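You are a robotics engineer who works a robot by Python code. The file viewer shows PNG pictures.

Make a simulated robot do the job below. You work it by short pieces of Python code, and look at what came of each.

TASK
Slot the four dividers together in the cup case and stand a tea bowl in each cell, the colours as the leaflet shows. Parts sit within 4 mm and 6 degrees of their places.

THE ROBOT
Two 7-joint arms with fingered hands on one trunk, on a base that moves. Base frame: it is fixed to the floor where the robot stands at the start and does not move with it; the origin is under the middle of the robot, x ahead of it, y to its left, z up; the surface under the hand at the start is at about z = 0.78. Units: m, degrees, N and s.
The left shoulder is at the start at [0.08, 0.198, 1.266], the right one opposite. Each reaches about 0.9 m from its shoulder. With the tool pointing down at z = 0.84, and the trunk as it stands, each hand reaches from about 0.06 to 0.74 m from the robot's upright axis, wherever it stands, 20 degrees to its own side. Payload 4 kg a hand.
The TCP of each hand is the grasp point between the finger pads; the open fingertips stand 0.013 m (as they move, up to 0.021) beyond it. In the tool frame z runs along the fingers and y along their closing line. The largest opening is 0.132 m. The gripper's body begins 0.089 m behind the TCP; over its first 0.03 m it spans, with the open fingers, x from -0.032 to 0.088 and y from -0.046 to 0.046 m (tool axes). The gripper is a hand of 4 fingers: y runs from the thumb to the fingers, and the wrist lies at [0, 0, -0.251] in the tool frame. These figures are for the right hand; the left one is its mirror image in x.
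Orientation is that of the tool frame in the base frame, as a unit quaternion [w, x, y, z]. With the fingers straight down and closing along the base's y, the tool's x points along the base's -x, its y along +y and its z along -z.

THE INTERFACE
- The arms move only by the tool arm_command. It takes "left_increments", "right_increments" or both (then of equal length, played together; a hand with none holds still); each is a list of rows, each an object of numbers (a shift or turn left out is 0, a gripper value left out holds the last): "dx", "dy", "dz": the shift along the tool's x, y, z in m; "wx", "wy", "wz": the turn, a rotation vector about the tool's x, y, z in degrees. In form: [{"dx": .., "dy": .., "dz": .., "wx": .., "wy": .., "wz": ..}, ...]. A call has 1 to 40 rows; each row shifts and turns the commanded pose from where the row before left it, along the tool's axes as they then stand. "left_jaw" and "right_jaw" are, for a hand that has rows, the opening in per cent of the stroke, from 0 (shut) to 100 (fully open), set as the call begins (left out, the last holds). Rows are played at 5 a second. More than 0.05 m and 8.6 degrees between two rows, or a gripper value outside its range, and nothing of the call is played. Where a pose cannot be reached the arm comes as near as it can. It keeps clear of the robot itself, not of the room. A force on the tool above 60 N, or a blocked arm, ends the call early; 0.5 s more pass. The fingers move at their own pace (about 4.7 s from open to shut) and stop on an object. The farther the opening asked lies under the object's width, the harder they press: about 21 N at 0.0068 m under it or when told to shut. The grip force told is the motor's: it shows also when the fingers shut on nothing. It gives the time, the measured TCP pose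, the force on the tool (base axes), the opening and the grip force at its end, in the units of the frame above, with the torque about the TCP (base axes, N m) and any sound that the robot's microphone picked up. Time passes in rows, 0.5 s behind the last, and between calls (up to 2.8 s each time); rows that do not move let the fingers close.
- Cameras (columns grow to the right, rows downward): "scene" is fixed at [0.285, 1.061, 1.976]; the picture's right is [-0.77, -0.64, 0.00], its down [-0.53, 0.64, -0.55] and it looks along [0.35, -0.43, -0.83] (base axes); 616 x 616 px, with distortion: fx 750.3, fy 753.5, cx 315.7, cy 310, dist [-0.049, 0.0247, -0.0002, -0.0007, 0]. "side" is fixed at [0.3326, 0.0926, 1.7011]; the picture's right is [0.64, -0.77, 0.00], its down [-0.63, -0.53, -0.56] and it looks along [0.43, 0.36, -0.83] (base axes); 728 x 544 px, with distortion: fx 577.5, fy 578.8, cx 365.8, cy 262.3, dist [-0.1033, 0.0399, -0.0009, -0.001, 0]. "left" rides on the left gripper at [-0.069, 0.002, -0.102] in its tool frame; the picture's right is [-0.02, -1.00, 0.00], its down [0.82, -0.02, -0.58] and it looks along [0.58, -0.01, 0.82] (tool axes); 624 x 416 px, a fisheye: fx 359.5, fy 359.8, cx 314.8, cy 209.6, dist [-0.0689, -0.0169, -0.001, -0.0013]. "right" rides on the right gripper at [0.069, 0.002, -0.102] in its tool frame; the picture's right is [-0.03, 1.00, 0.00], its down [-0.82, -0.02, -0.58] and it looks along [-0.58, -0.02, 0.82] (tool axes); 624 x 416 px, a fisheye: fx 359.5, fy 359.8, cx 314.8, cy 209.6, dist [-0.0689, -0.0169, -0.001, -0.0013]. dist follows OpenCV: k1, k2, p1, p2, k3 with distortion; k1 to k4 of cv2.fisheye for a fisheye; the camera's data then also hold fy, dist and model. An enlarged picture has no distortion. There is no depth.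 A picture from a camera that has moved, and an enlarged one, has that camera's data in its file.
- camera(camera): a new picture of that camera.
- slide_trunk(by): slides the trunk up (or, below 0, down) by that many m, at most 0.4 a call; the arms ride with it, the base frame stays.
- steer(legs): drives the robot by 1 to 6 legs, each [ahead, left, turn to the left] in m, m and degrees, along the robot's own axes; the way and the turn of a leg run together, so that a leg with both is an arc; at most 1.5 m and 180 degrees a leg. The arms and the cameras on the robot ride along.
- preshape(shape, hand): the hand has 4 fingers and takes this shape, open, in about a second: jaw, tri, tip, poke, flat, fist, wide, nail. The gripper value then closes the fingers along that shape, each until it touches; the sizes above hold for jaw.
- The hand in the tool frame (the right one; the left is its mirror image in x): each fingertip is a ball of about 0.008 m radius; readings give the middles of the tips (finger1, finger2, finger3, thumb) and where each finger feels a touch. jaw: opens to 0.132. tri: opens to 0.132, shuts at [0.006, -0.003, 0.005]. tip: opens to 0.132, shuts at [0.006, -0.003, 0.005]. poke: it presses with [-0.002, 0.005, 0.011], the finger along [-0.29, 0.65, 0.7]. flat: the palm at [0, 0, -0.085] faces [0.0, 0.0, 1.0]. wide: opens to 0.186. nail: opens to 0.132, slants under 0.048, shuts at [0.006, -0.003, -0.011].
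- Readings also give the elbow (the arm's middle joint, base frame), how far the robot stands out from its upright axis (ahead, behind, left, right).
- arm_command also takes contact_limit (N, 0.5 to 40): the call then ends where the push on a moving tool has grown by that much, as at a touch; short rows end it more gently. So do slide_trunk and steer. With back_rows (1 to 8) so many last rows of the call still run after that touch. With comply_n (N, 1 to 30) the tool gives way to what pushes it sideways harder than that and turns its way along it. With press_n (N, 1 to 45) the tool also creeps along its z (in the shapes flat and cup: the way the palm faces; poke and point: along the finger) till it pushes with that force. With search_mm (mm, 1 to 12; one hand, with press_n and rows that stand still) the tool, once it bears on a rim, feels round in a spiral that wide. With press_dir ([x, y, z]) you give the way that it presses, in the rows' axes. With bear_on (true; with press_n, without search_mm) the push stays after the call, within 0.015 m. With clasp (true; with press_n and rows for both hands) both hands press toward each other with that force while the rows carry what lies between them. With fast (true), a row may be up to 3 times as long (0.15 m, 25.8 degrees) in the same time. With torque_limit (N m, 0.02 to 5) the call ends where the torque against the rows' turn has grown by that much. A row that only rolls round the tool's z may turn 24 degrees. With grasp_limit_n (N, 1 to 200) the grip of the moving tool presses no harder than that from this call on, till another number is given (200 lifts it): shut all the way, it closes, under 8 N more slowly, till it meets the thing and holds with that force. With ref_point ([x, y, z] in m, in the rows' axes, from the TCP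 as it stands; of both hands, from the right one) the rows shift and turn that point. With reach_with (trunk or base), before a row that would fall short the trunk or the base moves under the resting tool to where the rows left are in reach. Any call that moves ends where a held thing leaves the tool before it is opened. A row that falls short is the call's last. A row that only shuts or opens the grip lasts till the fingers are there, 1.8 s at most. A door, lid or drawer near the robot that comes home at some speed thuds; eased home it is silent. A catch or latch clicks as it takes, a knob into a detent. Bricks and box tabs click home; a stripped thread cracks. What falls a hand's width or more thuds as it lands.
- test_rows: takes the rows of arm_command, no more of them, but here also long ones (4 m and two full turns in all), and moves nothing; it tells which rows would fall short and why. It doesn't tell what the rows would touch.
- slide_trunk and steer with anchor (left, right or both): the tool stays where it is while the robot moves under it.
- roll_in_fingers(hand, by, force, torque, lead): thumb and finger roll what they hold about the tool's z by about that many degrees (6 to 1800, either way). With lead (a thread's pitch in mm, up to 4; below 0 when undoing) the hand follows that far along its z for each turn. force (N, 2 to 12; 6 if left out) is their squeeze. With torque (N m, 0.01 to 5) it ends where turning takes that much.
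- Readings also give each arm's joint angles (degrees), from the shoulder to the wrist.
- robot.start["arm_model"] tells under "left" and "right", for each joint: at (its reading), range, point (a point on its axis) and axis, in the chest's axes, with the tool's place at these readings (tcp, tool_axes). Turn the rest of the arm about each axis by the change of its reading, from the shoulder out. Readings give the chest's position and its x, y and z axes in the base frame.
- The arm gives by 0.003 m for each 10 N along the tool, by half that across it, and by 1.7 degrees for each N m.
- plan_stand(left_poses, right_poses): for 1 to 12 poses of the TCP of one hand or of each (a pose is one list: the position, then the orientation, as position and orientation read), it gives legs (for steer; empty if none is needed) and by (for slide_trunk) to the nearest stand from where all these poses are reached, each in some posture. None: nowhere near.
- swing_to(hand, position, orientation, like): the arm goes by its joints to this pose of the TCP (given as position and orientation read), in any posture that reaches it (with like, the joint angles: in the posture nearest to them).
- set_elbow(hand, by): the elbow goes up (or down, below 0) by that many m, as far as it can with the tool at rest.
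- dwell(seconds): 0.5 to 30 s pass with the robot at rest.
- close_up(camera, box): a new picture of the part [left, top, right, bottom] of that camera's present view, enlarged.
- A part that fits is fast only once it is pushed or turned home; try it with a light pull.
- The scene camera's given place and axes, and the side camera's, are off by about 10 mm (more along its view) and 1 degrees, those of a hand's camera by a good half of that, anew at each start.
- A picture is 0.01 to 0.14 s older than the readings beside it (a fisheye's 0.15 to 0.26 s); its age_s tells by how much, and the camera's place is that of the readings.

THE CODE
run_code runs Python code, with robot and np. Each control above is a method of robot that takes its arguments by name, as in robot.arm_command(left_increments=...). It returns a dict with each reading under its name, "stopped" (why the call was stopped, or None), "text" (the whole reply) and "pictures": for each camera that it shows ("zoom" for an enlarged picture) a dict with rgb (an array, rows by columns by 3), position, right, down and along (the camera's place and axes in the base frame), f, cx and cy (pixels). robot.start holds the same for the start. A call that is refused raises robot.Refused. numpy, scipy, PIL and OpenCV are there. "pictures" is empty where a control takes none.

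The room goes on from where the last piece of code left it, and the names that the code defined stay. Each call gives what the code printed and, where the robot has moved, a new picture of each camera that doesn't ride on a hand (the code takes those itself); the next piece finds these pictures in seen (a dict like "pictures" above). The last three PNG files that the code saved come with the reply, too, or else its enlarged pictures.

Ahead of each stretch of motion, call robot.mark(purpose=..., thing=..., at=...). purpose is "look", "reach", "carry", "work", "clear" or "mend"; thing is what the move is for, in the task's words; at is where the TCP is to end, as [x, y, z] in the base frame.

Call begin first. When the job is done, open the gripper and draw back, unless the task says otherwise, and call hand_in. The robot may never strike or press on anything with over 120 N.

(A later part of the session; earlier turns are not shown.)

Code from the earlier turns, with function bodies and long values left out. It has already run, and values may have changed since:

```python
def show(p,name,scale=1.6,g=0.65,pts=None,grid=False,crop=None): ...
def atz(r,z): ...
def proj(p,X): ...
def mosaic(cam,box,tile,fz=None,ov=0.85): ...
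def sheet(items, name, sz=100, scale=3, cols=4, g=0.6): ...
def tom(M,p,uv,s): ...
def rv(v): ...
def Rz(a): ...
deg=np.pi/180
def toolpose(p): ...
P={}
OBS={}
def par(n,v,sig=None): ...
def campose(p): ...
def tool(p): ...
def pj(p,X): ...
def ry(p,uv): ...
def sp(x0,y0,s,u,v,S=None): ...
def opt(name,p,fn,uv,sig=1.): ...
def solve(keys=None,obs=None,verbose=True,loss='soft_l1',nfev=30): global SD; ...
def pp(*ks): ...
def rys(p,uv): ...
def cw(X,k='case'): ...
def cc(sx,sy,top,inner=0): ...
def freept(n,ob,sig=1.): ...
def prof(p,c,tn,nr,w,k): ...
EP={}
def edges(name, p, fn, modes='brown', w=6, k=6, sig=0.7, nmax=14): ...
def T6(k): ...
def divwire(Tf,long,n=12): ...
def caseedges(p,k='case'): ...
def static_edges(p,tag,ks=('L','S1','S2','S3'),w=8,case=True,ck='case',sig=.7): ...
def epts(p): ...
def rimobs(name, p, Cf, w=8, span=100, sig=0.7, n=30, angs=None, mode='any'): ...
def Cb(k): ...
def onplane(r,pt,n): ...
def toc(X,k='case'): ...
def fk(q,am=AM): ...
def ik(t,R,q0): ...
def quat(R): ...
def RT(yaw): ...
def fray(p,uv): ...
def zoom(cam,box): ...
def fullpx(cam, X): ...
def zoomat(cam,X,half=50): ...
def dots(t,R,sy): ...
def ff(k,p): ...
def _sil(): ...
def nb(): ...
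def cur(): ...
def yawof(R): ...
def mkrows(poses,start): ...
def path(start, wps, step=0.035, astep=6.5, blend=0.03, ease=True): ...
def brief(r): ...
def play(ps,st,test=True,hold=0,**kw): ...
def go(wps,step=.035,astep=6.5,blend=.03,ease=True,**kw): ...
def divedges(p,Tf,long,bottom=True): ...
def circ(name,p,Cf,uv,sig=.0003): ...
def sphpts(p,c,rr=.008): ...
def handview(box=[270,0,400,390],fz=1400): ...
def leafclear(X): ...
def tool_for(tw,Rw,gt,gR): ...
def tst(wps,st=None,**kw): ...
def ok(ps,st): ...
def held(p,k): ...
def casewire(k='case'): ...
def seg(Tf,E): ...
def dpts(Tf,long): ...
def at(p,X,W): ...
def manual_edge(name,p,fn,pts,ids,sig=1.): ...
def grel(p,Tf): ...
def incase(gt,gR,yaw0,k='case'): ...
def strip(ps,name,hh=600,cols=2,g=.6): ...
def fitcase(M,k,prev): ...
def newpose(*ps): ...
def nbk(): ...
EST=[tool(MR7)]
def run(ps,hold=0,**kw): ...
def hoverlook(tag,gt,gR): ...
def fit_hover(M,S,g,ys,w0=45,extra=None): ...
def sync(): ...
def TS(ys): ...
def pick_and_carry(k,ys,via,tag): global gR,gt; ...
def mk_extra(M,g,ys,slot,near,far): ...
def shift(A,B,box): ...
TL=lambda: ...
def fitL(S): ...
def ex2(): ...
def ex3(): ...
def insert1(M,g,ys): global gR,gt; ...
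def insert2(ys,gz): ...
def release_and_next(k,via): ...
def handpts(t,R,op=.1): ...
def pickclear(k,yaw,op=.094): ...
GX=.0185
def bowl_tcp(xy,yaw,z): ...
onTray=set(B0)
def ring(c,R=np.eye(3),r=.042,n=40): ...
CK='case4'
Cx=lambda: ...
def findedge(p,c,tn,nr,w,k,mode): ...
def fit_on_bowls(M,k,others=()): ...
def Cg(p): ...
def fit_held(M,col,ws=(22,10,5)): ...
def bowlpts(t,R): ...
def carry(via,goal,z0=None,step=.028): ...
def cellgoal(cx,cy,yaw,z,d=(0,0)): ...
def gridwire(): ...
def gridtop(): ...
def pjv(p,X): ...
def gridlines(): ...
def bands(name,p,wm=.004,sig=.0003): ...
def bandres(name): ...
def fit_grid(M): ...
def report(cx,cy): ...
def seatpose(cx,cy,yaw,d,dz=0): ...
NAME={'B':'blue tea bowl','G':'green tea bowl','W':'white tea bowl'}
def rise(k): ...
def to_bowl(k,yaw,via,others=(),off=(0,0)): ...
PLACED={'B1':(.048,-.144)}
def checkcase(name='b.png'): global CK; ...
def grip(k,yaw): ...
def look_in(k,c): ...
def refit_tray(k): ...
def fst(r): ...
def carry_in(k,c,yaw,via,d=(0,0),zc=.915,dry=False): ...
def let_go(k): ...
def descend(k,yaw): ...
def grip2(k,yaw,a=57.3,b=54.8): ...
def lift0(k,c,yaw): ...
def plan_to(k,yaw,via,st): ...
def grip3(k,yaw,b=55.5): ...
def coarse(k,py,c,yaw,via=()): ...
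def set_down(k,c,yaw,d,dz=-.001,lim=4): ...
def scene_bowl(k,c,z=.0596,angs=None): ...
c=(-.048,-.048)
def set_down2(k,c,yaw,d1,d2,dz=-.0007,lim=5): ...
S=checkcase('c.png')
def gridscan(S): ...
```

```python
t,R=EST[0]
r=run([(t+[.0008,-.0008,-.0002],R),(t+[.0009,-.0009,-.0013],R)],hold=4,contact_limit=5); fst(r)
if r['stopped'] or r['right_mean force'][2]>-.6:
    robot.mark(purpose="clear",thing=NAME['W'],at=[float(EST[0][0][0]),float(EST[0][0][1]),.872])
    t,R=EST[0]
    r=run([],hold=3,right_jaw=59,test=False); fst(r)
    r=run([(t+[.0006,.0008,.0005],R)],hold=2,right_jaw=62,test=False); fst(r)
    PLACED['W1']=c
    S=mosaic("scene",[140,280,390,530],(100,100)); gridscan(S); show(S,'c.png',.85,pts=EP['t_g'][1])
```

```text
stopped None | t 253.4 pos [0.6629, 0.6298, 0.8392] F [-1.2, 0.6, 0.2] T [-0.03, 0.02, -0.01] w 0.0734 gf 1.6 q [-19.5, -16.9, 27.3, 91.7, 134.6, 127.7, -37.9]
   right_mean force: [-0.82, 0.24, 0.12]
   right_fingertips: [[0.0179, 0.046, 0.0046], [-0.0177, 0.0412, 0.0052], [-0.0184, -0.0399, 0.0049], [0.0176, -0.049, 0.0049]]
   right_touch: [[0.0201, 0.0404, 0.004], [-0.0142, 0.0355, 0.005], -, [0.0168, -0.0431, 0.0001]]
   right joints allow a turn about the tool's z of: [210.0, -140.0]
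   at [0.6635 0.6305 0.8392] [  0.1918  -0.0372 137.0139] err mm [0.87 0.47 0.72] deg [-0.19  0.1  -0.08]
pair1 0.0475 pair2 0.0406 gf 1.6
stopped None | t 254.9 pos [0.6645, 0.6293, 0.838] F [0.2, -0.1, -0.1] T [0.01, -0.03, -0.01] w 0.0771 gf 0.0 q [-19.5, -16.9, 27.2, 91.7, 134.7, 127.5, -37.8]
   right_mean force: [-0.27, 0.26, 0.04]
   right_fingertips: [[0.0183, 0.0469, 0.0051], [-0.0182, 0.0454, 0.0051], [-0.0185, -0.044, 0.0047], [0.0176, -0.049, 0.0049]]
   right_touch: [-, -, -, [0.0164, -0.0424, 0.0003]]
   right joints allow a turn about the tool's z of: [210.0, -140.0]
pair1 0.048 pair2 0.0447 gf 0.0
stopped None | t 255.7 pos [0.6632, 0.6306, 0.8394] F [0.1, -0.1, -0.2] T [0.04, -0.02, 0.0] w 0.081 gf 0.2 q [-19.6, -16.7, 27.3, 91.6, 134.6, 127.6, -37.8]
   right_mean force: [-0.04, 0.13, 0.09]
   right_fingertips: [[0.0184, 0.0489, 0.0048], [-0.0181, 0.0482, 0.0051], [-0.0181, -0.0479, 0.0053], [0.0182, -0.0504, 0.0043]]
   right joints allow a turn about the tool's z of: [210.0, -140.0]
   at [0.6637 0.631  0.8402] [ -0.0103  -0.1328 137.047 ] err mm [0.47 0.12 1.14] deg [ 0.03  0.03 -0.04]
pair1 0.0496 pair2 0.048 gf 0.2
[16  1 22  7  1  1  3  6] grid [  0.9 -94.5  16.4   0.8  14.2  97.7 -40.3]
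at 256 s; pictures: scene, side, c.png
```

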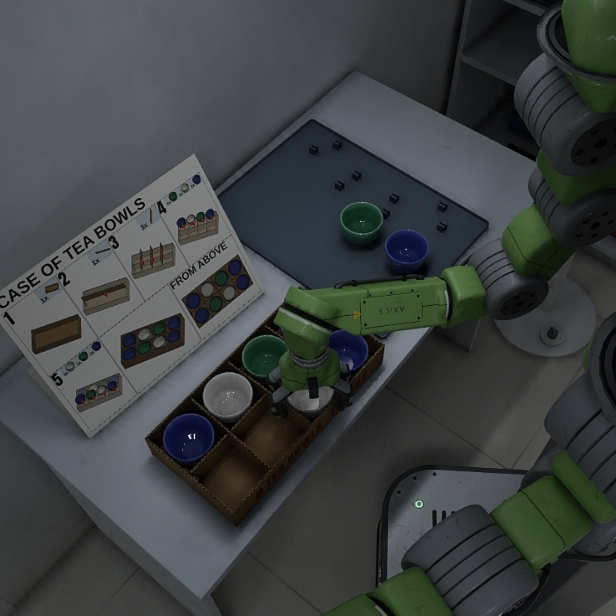

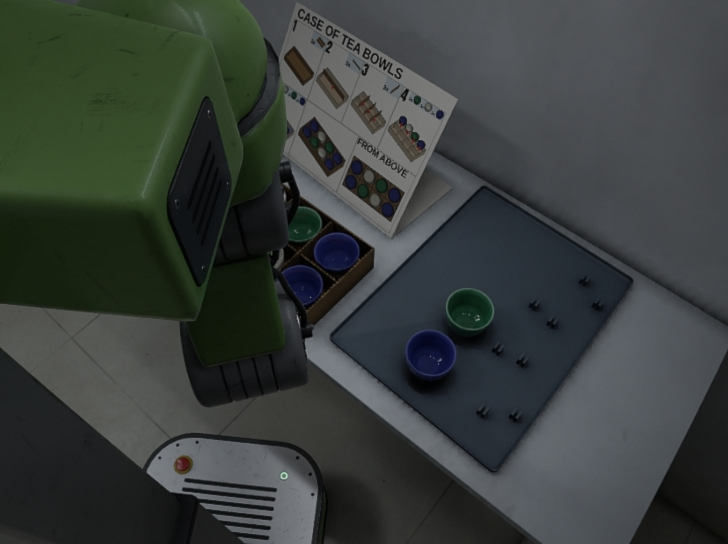

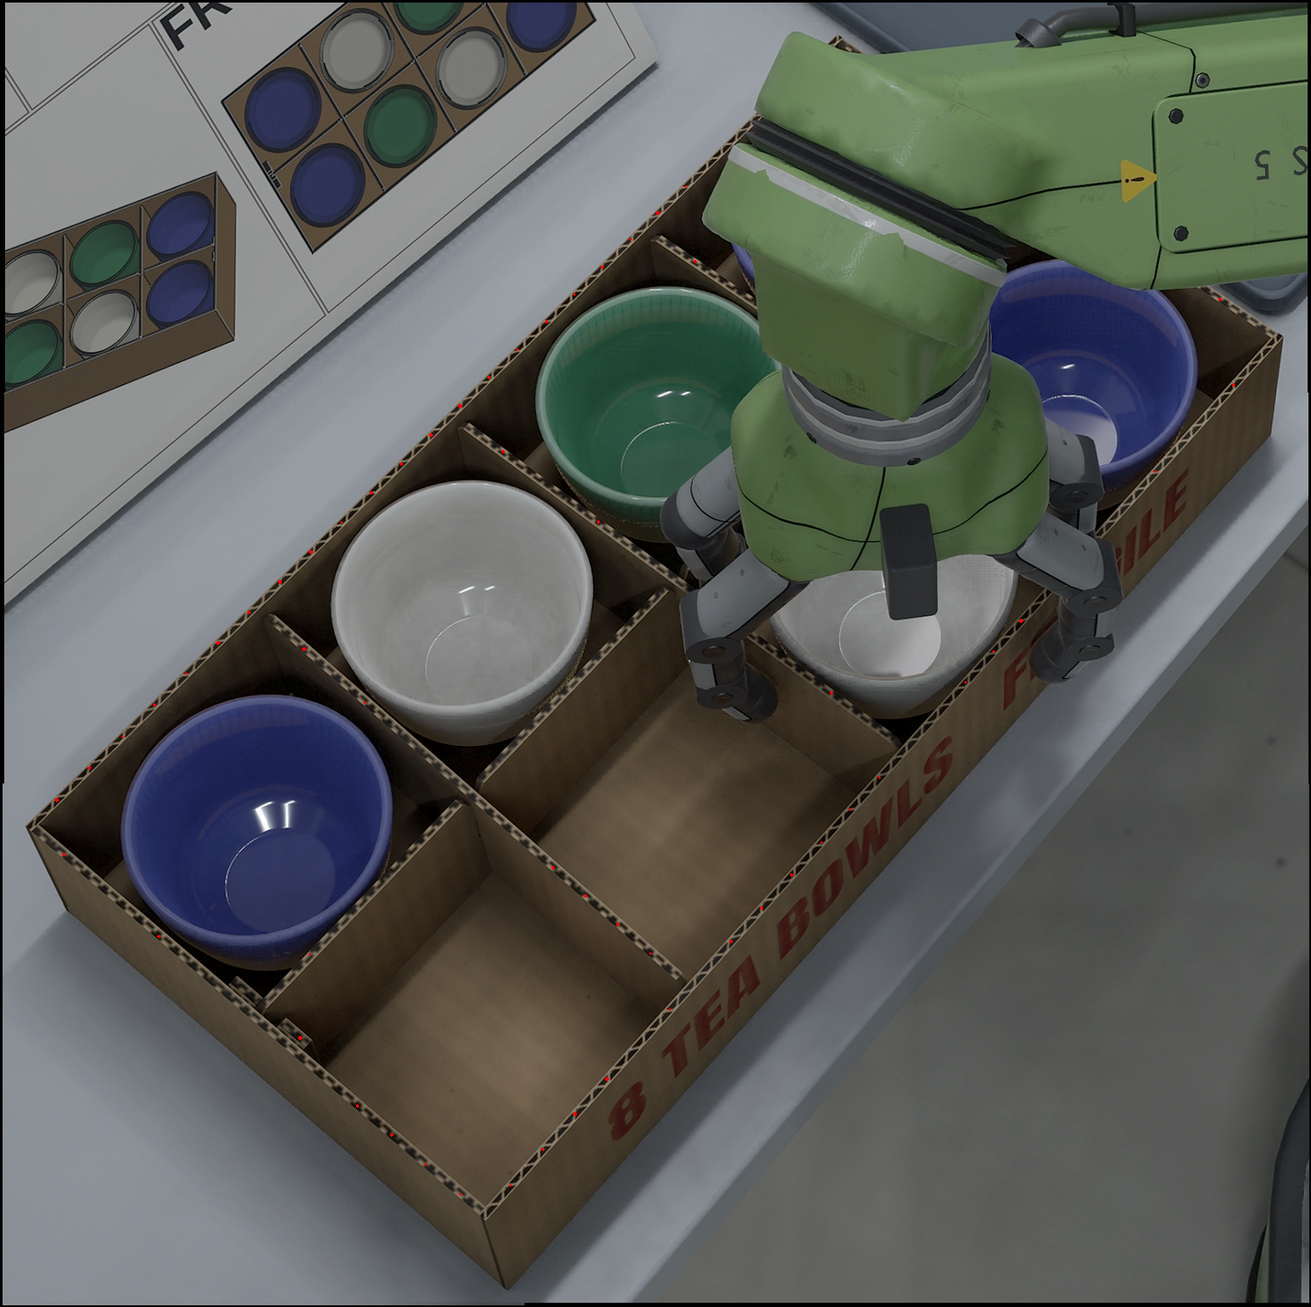

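```python
print([(yw,round(pickclear('G2',yw),4)) for yw in (135,140,145,150,160)])
rise('W1')
t,R=EST[0]
M=to_bowl('G2',150,[((.72,.50,.878),RT(142))],others=())
S=checkcase()
```

```text
[(135, np.float64(-0.0025)), (140, np.float64(0.0012)), (145, np.float64(0.0056)), (150, np.float64(0.0106)), (160, np.float64(0.0215))]
stopped None | t 257.0 pos [0.6624, 0.6307, 0.8724] F [-0.2, 0.1, 0.1] T [0.0, 0.0, -0.03] w 0.0814 gf 0.0 q [-19.9, -19.0, 32.9, 93.3, 128.8, 136.4, -43.4]
   right_fingertips: [[0.0184, 0.0489, 0.0048], [-0.0181, 0.0482, 0.0051], [-0.0185, -0.0492, 0.0044], [0.0181, -0.048, 0.0049]]
   right joints allow a turn about the tool's z of: [220.0, -140.0]
   at [0.6615 0.6308 0.8724] [ -0.0517  -0.0986 137.1105] err mm [-1.91  0.04  0.42] deg [-0.02 -0.04  0.05]
13 leaf 0.1027682253858231 wall 0.24568411028273207 pick 0.010585134397043179
stopped None | t 260.2 pos [0.8204, 0.2731, 0.8669] F [-0.4, 0.1, 0.4] T [0.0, -0.01, -0.02] w 0.0887 gf 0.1 q [50.5, -18.2, 42.7, 78.6, 133.6, 129.7, -122.0]
   right_mean force: [0.38, -0.02, -0.03]
   right_fingertips: [[0.0185, 0.0559, 0.0044], [-0.0178, 0.0548, 0.0054], [-0.0185, -0.0539, 0.0047], [0.0182, -0.0549, 0.0054]]
   right joints allow a turn about the tool's z of: [300.0, -50.0]
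   at [0.8194 0.2736 0.8674] [ -0.2741  -0.1574 149.8906] err mm [ 1.04 -1.41 -0.6 ] deg [ 0.32 -0.   -0.11]
cost 11.7 n 54 {}
[48]
p42 [ 0.0014 -0.0003 -0.0002 -0.0019  0.0022  0.    ] +- [0.0001 0.0001 0.0001 0.0029 0.003  0.003 ]
tool [0.8208 0.2734 0.8672] [ -0.1166  -0.2112 149.8922] bowl in tool [15.6874 -0.2128 27.3784]
case12 [ 0.7266  0.6647  0.7792 -0.0093] moved mm [-0.0037  0.0559 -0.0005 -0.0149] rms 0.6907049594455732 71
grid [  0.9 -95.5  27.2   0.7  11.8  97.7 -40.5]
B1 off mm [1.4 0.6] n 40 med 0.46
G1 off mm [ 2.1 -0.4] n 40 med 0.74
W2 off mm [ 2.3 -0. ] n 40 med 1.31
B2 off mm [-1.7  0.9] n 34 med 0.67
B4 off mm [-0.   1.2] n 40 med 0.39
W1 off mm [-1.3  1.5] n 40 med 0.39
at 260 s; pictures: scene, side, a.png, b.png
```

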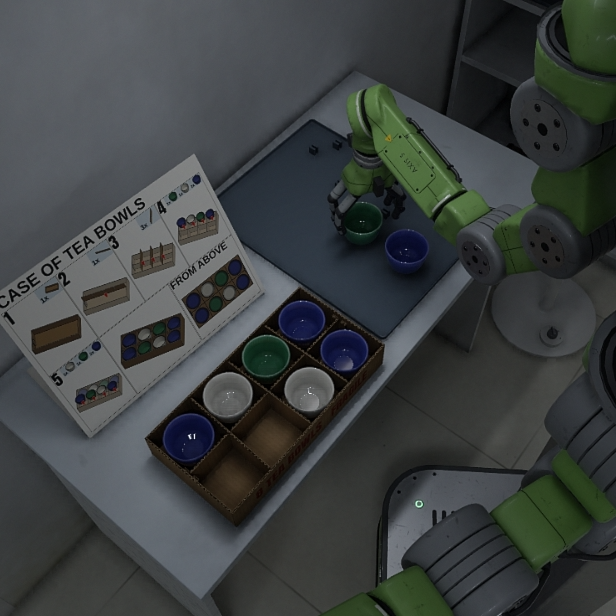

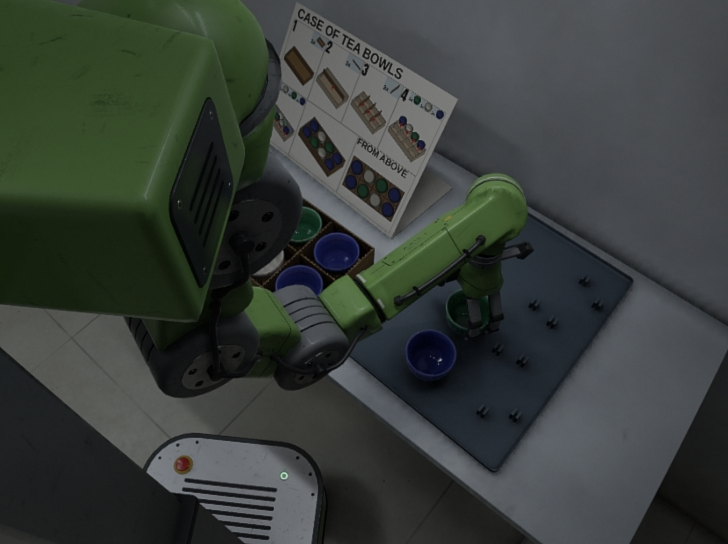

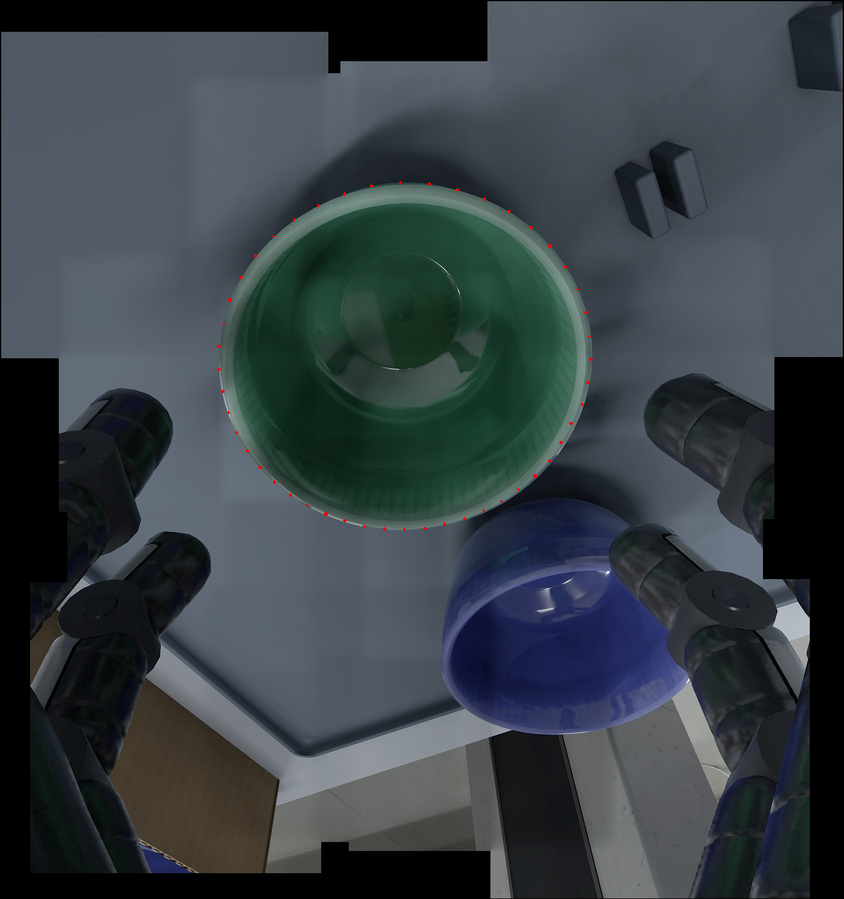

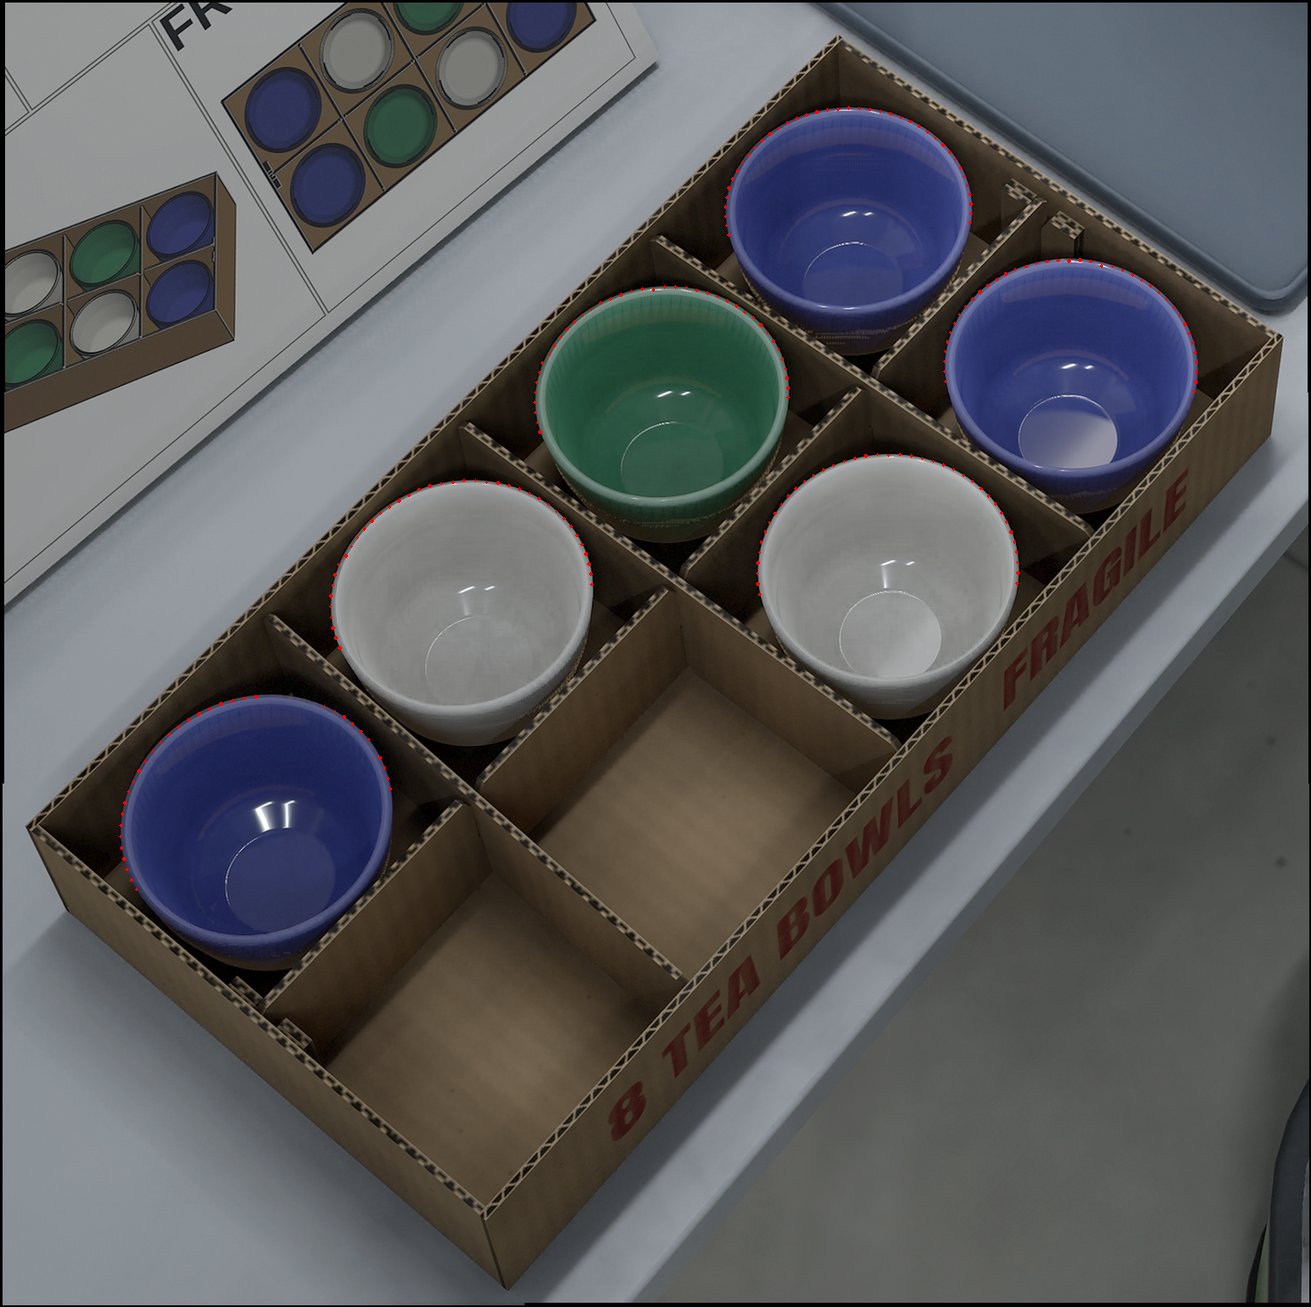

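```python
r=descend('G2',151)
e=(Cb('G2')()[0]-EST[0][0])@EST[0][1]-[GX,0,0]
if np.abs(e).max()<.003: r=grip3('G2',151,55.3)
```

```text
stopped None | t 262.3 pos [0.8171, 0.2747, 0.8381] F [0.1, 0.0, 0.6] T [0.04, -0.01, 0.01] w 0.0887 gf 0.0 q [49.8, -17.2, 38.2, 78.0, 137.1, 122.8, -118.2]
   right_mean force: [0.3, 0.13, 0.28]
   right_fingertips: [[0.0185, 0.0559, 0.0044], [-0.0178, 0.0548, 0.0054], [-0.0185, -0.0539, 0.0047], [0.0182, -0.0549, 0.0054]]
   right joints allow a turn about the tool's z of: [290.0, -60.0]
   at [0.8165 0.2758 0.8364] [  0.4099   0.1013 150.9359] err mm [-1.75  1.11 -3.59] deg [-0.41  0.11 -0.06]
cost 17.6 n 53 {}
[47]
p43 [ 0.0008 -0.0002  0.0021 -0.0033  0.0046  0.    ] +- [0.0001 0.0001 0.0001 0.003  0.0033 0.003 ]
tool [0.8173 0.2756 0.8384] [  0.7033  -0.0385 150.9378] bowl in tool [19.7461  0.334  -1.3206]
stopped None | t 265.2 pos [0.8191, 0.274, 0.8407] F [-0.2, 0.0, 0.3] T [0.0, 0.01, -0.02] w 0.0737 gf 2.1 q [50.1, -17.2, 38.4, 78.1, 137.5, 122.9, -118.4]
   right_mean force: [-0.31, -0.29, -0.01]
   right_fingertips: [[0.0184, 0.0468, 0.005], [-0.0174, 0.039, 0.0053], [-0.0184, -0.0407, 0.0053], [0.0183, -0.0477, 0.0047]]
   right_touch: [[0.0198, 0.04, 0.0043], -, -, [0.0165, -0.0419, 0.0016]]
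   right joints allow a turn about the tool's z of: [290.0, -60.0]
   at [0.8183 0.2746 0.8399] [ -0.1058   0.3108 150.9691] err mm [ 0.1  -0.1  -0.03] deg [-0.06 -0.32 -0.03]
pair1 0.0472 pair2 0.0398 gf 2.1
held bowl mm [18.5  -0.52  0.16] tilt deg [-0.1 -0.4] 45 rms 0.46
at 265 s; pictures: scene, side, a.png
```

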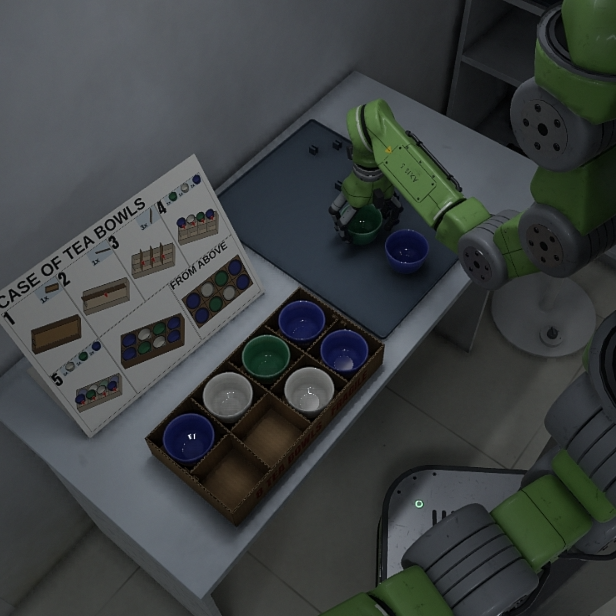

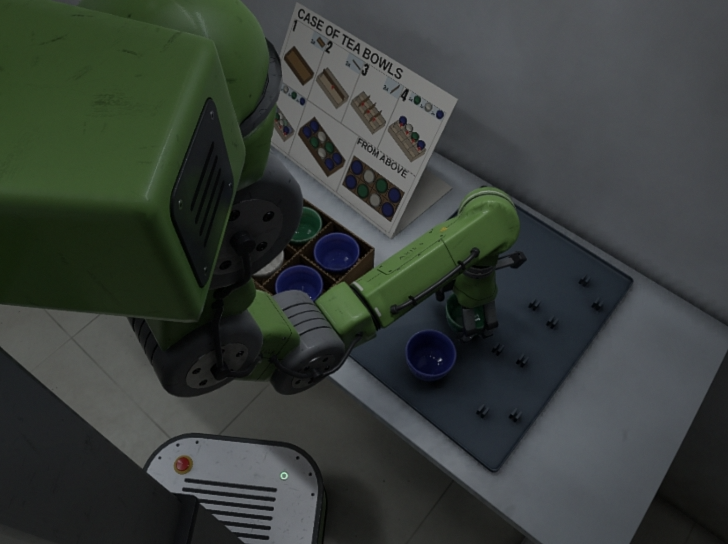

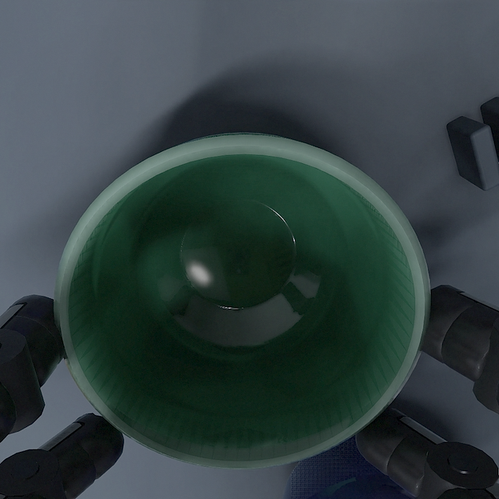

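```python
c=(-.048,.048)
r=lift0('G2',c,137)
good=carry_in('G2',c,137,[],(-.002,.003),dry=True); print(good)
if good and r['right_mean force'][2]<-.8 and abs(P['gb'][2])<.0025 and abs(P['gb'][3:]).max()<4*deg:
    onTray.discard('G2'); M=carry_in('G2',c,137,[],(-.002,.003))
```

```text
stopped None | t 266.5 pos [0.8175, 0.2734, 0.8447] F [0.0, -0.2, -1.8] T [-0.01, 0.02, 0.02] w 0.0739 gf 2.3 q [50.2, -17.2, 39.3, 77.9, 136.7, 124.6, -119.6]
   right_mean force: [-0.2, 0.26, -1.13]
   right_fingertips: [[0.0183, 0.0459, 0.005], [-0.0174, 0.039, 0.0053], [-0.0184, -0.0407, 0.0053], [0.0183, -0.0477, 0.0047]]
   right_touch: [[0.0203, 0.0399, 0.0036], -, -, [0.017, -0.0421, 0.0007]]
   right joints allow a turn about the tool's z of: [290.0, -50.0]
   at [0.8191 0.275  0.845 ] [ -0.1191  -0.2046 150.9385] err mm [0.93 0.29 0.99] deg [ 0.2   0.12 -0.06]
pair1 0.0468 pair2 0.0398 gf 2.3
held bowl mm [18.47 -0.71  0.61] tilt deg [-0.2 -0. ] 45 rms 0.5
30 leaf 0.11632730574207838
True
30 leaf 0.11632730574207838
stopped None | t 273.2 pos [0.6624, 0.7284, 0.8676] F [0.2, -0.5, -1.4] T [0.01, 0.02, -0.01] w 0.0739 gf 2.0 q [-27.7, 0.3, 23.5, 81.5, 131.3, 132.6, -33.0]
   right_mean force: [-0.08, 0.12, -1.57]
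   right_fingertips: [[0.0183, 0.0459, 0.005], [-0.0174, 0.039, 0.0053], [-0.0184, -0.0407, 0.0053], [0.0183, -0.0477, 0.0047]]
   right_touch: [[0.0201, 0.0395, 0.0042], -, -, [0.0177, -0.042, 0.0011]]
   right joints allow a turn about the tool's z of: [200.0, -140.0]
   at [0.6619 0.7281 0.8673] [ -0.138   -0.0067 137.1145] err mm [-1.78 -0.74  1.31] deg [ 0.11 -0.09  0.35]
held bowl mm [18.48 -0.69  0.4 ] tilt deg [-0.2 -0.2] 47 rms 0.86
cost 1.2 n 18 {}
[9 0 0 0 0 0 1 2] {0: 0.02, 6: 0.04, 7: -0.05}
p44 [ 0.0012  0.0009  0.0002  0.0004 -0.0011  0.0012] +- [0.0004 0.0003 0.0005 0.0024 0.003  0.0019]
bowl in cell mm [-2.   3.7 87.9] hand [ -0.2    0.02 137.17]
[[-33.5, -30.6, 83.1], [-55.3, -1.5, 82.8], [-2.4, 58.2, 83.1], [29.5, 38.6, 83.7]]
at 273 s; pictures: scene, side, a.png, b.png
```

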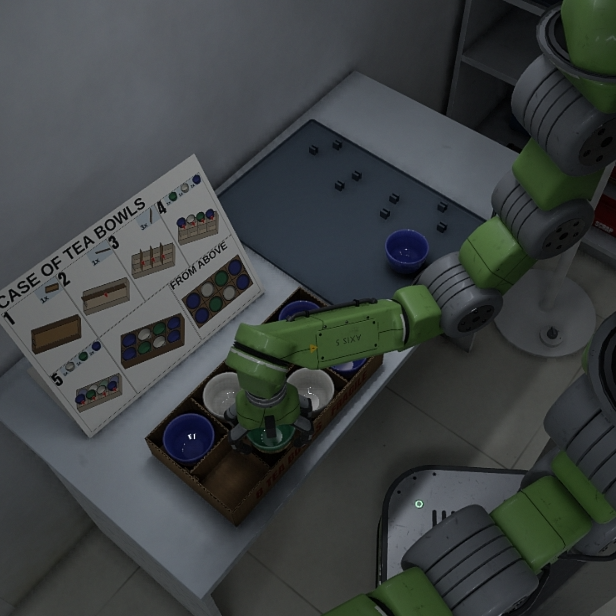

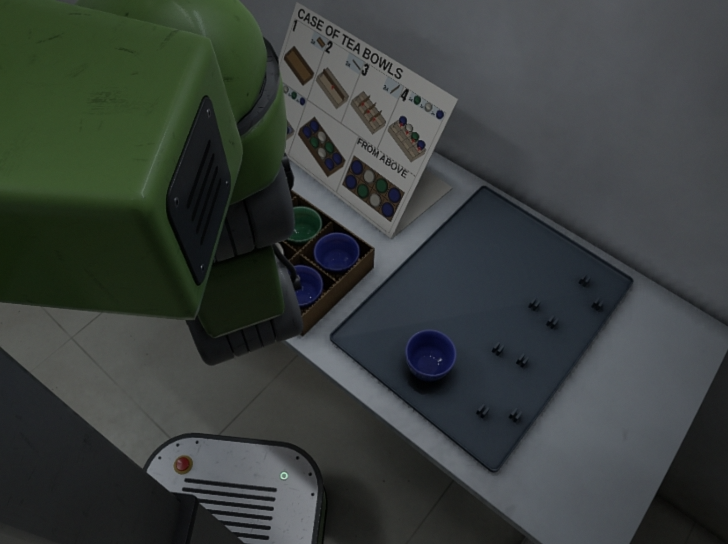

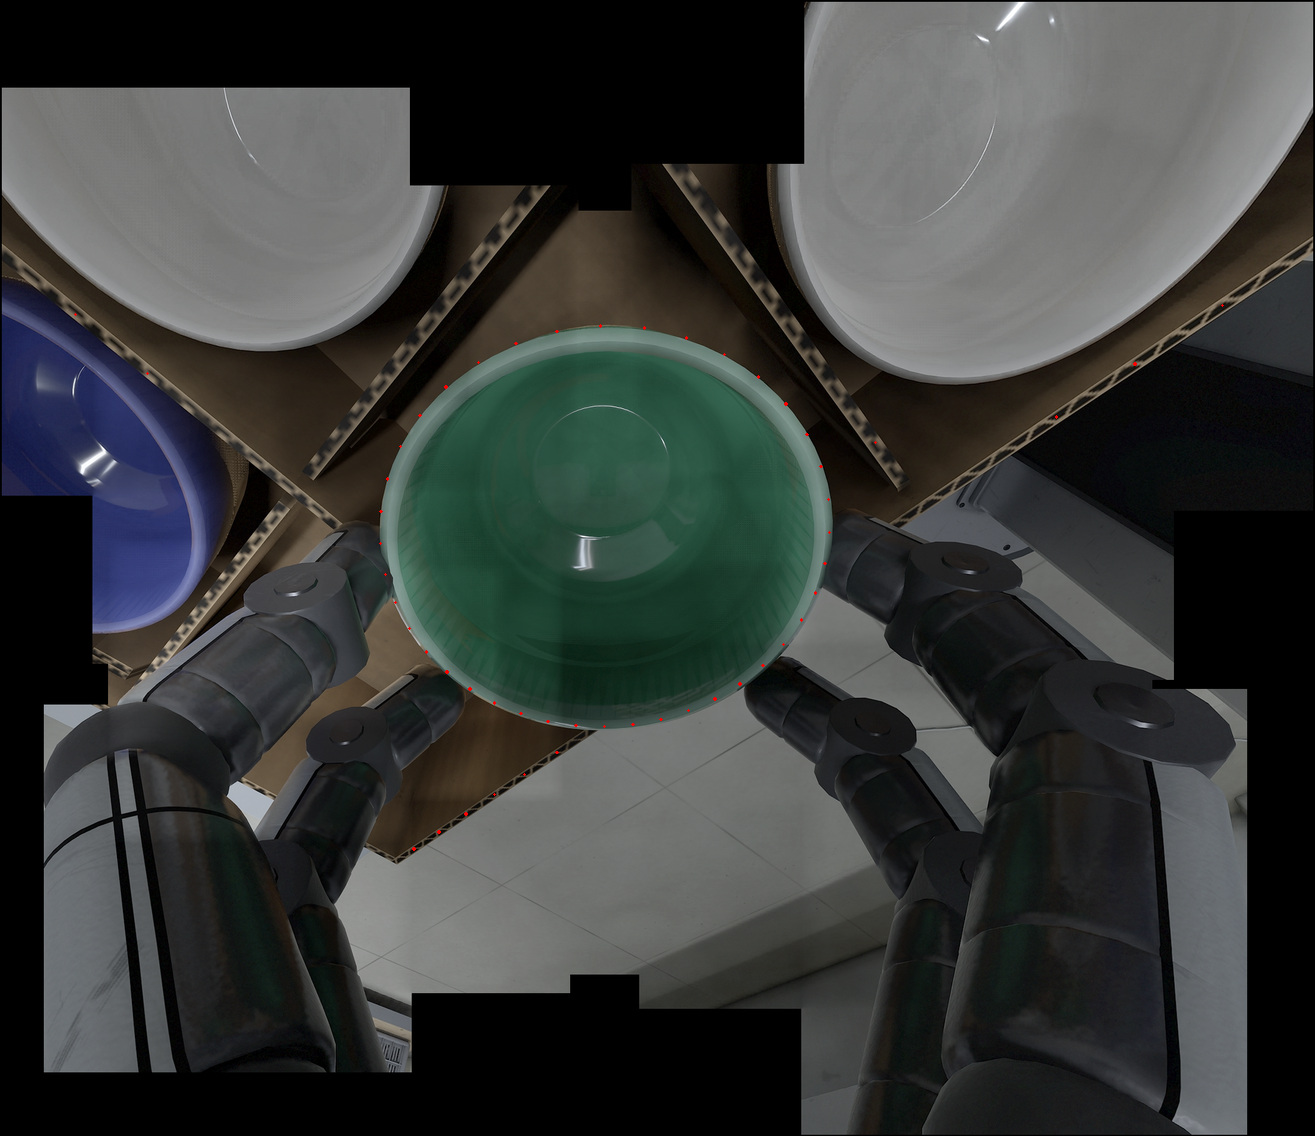

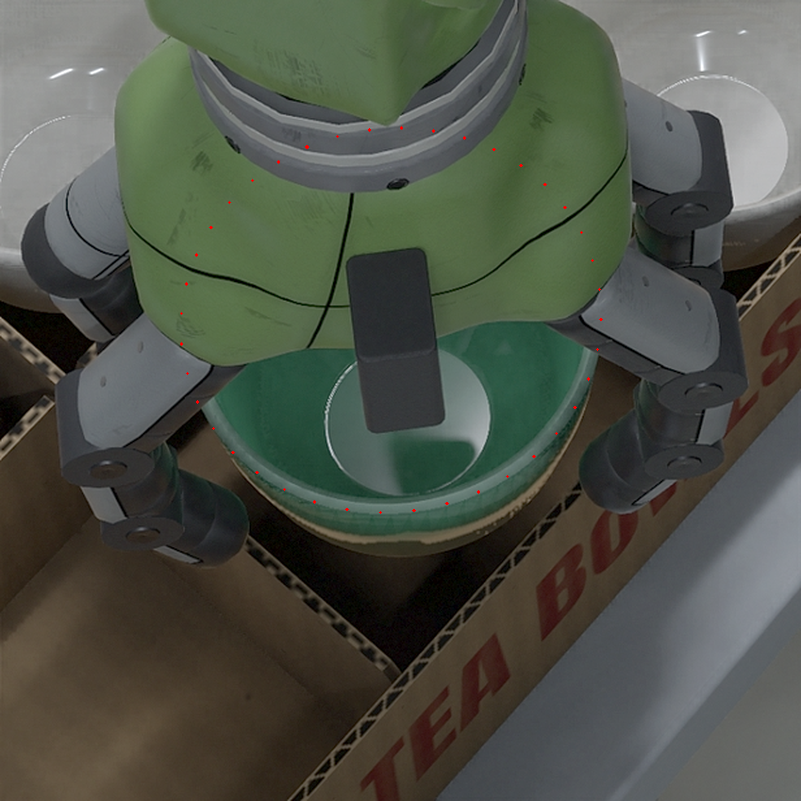

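```python
r=set_down2('G2',c,137.5,(-.0027,.0043),(-.0012,.0012),dz=-.001)
S=mosaic("scene",[140,280,390,530],(100,100)); gridscan(S); M=look_in('G2',c); show(S,'c.png',.6)
```

```text
stopped None | t 276.1 pos [0.6627, 0.7253, 0.8398] F [-0.5, 0.2, -0.6] T [-0.03, 0.09, 0.02] w 0.0739 gf 1.8 q [-27.5, 1.4, 19.4, 80.0, 135.9, 125.4, -28.1]
   right_mean force: [-0.19, -0.14, -0.65]
   right_fingertips: [[0.0183, 0.0459, 0.005], [-0.0174, 0.039, 0.0053], [-0.0184, -0.0407, 0.0053], [0.0192, -0.0473, 0.005]]
   right_touch: [[0.018, 0.0448, 0.001], [-0.0127, 0.0344, 0.0051], -, [0.0173, -0.0431, 0.0007]]
   right joints allow a turn about the tool's z of: [200.0, -150.0]
   at [0.6624 0.726  0.8401] [ -0.0562  -0.0179 136.773 ] err mm [-1.49 -0.46  1.91] deg [ 0.05 -0.03 -0.2 ]
pair1 0.0466 pair2 0.0398 gf 1.8
held bowl mm [18.47 -0.92  0.68] tilt deg [0.3 0.1] 45 rms 0.66
[10  5 23  6  1  1  0  2] grid [  0.7 -97.7   5.6  -1.    0.   97.   23.9]
held bowl mm [18.47 -0.9   0.6 ] tilt deg [0.4 0.5] 45 rms 1.01
cost 1.6 n 17 {}
[10  0  0  0  0  0  0  1] {0: 0.01, 7: -0.07}
p45 [ 0.0016  0.0008 -0.0004 -0.0007 -0.0002 -0.001 ] +- [0.0008 0.0007 0.0008 0.0023 0.003  0.0023]
bowl in cell mm [-1.   1.7 59.9] hand [ -0.06  -0.01 136.72]
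[[-32.9, -32.6, 55.4], [-54.4, -3.3, 55.1], [-1.1, 55.9, 55.2], [31.0, 35.3, 55.5]]
at 276 s; pictures: scene, side, a.png, b.png, c.png
```

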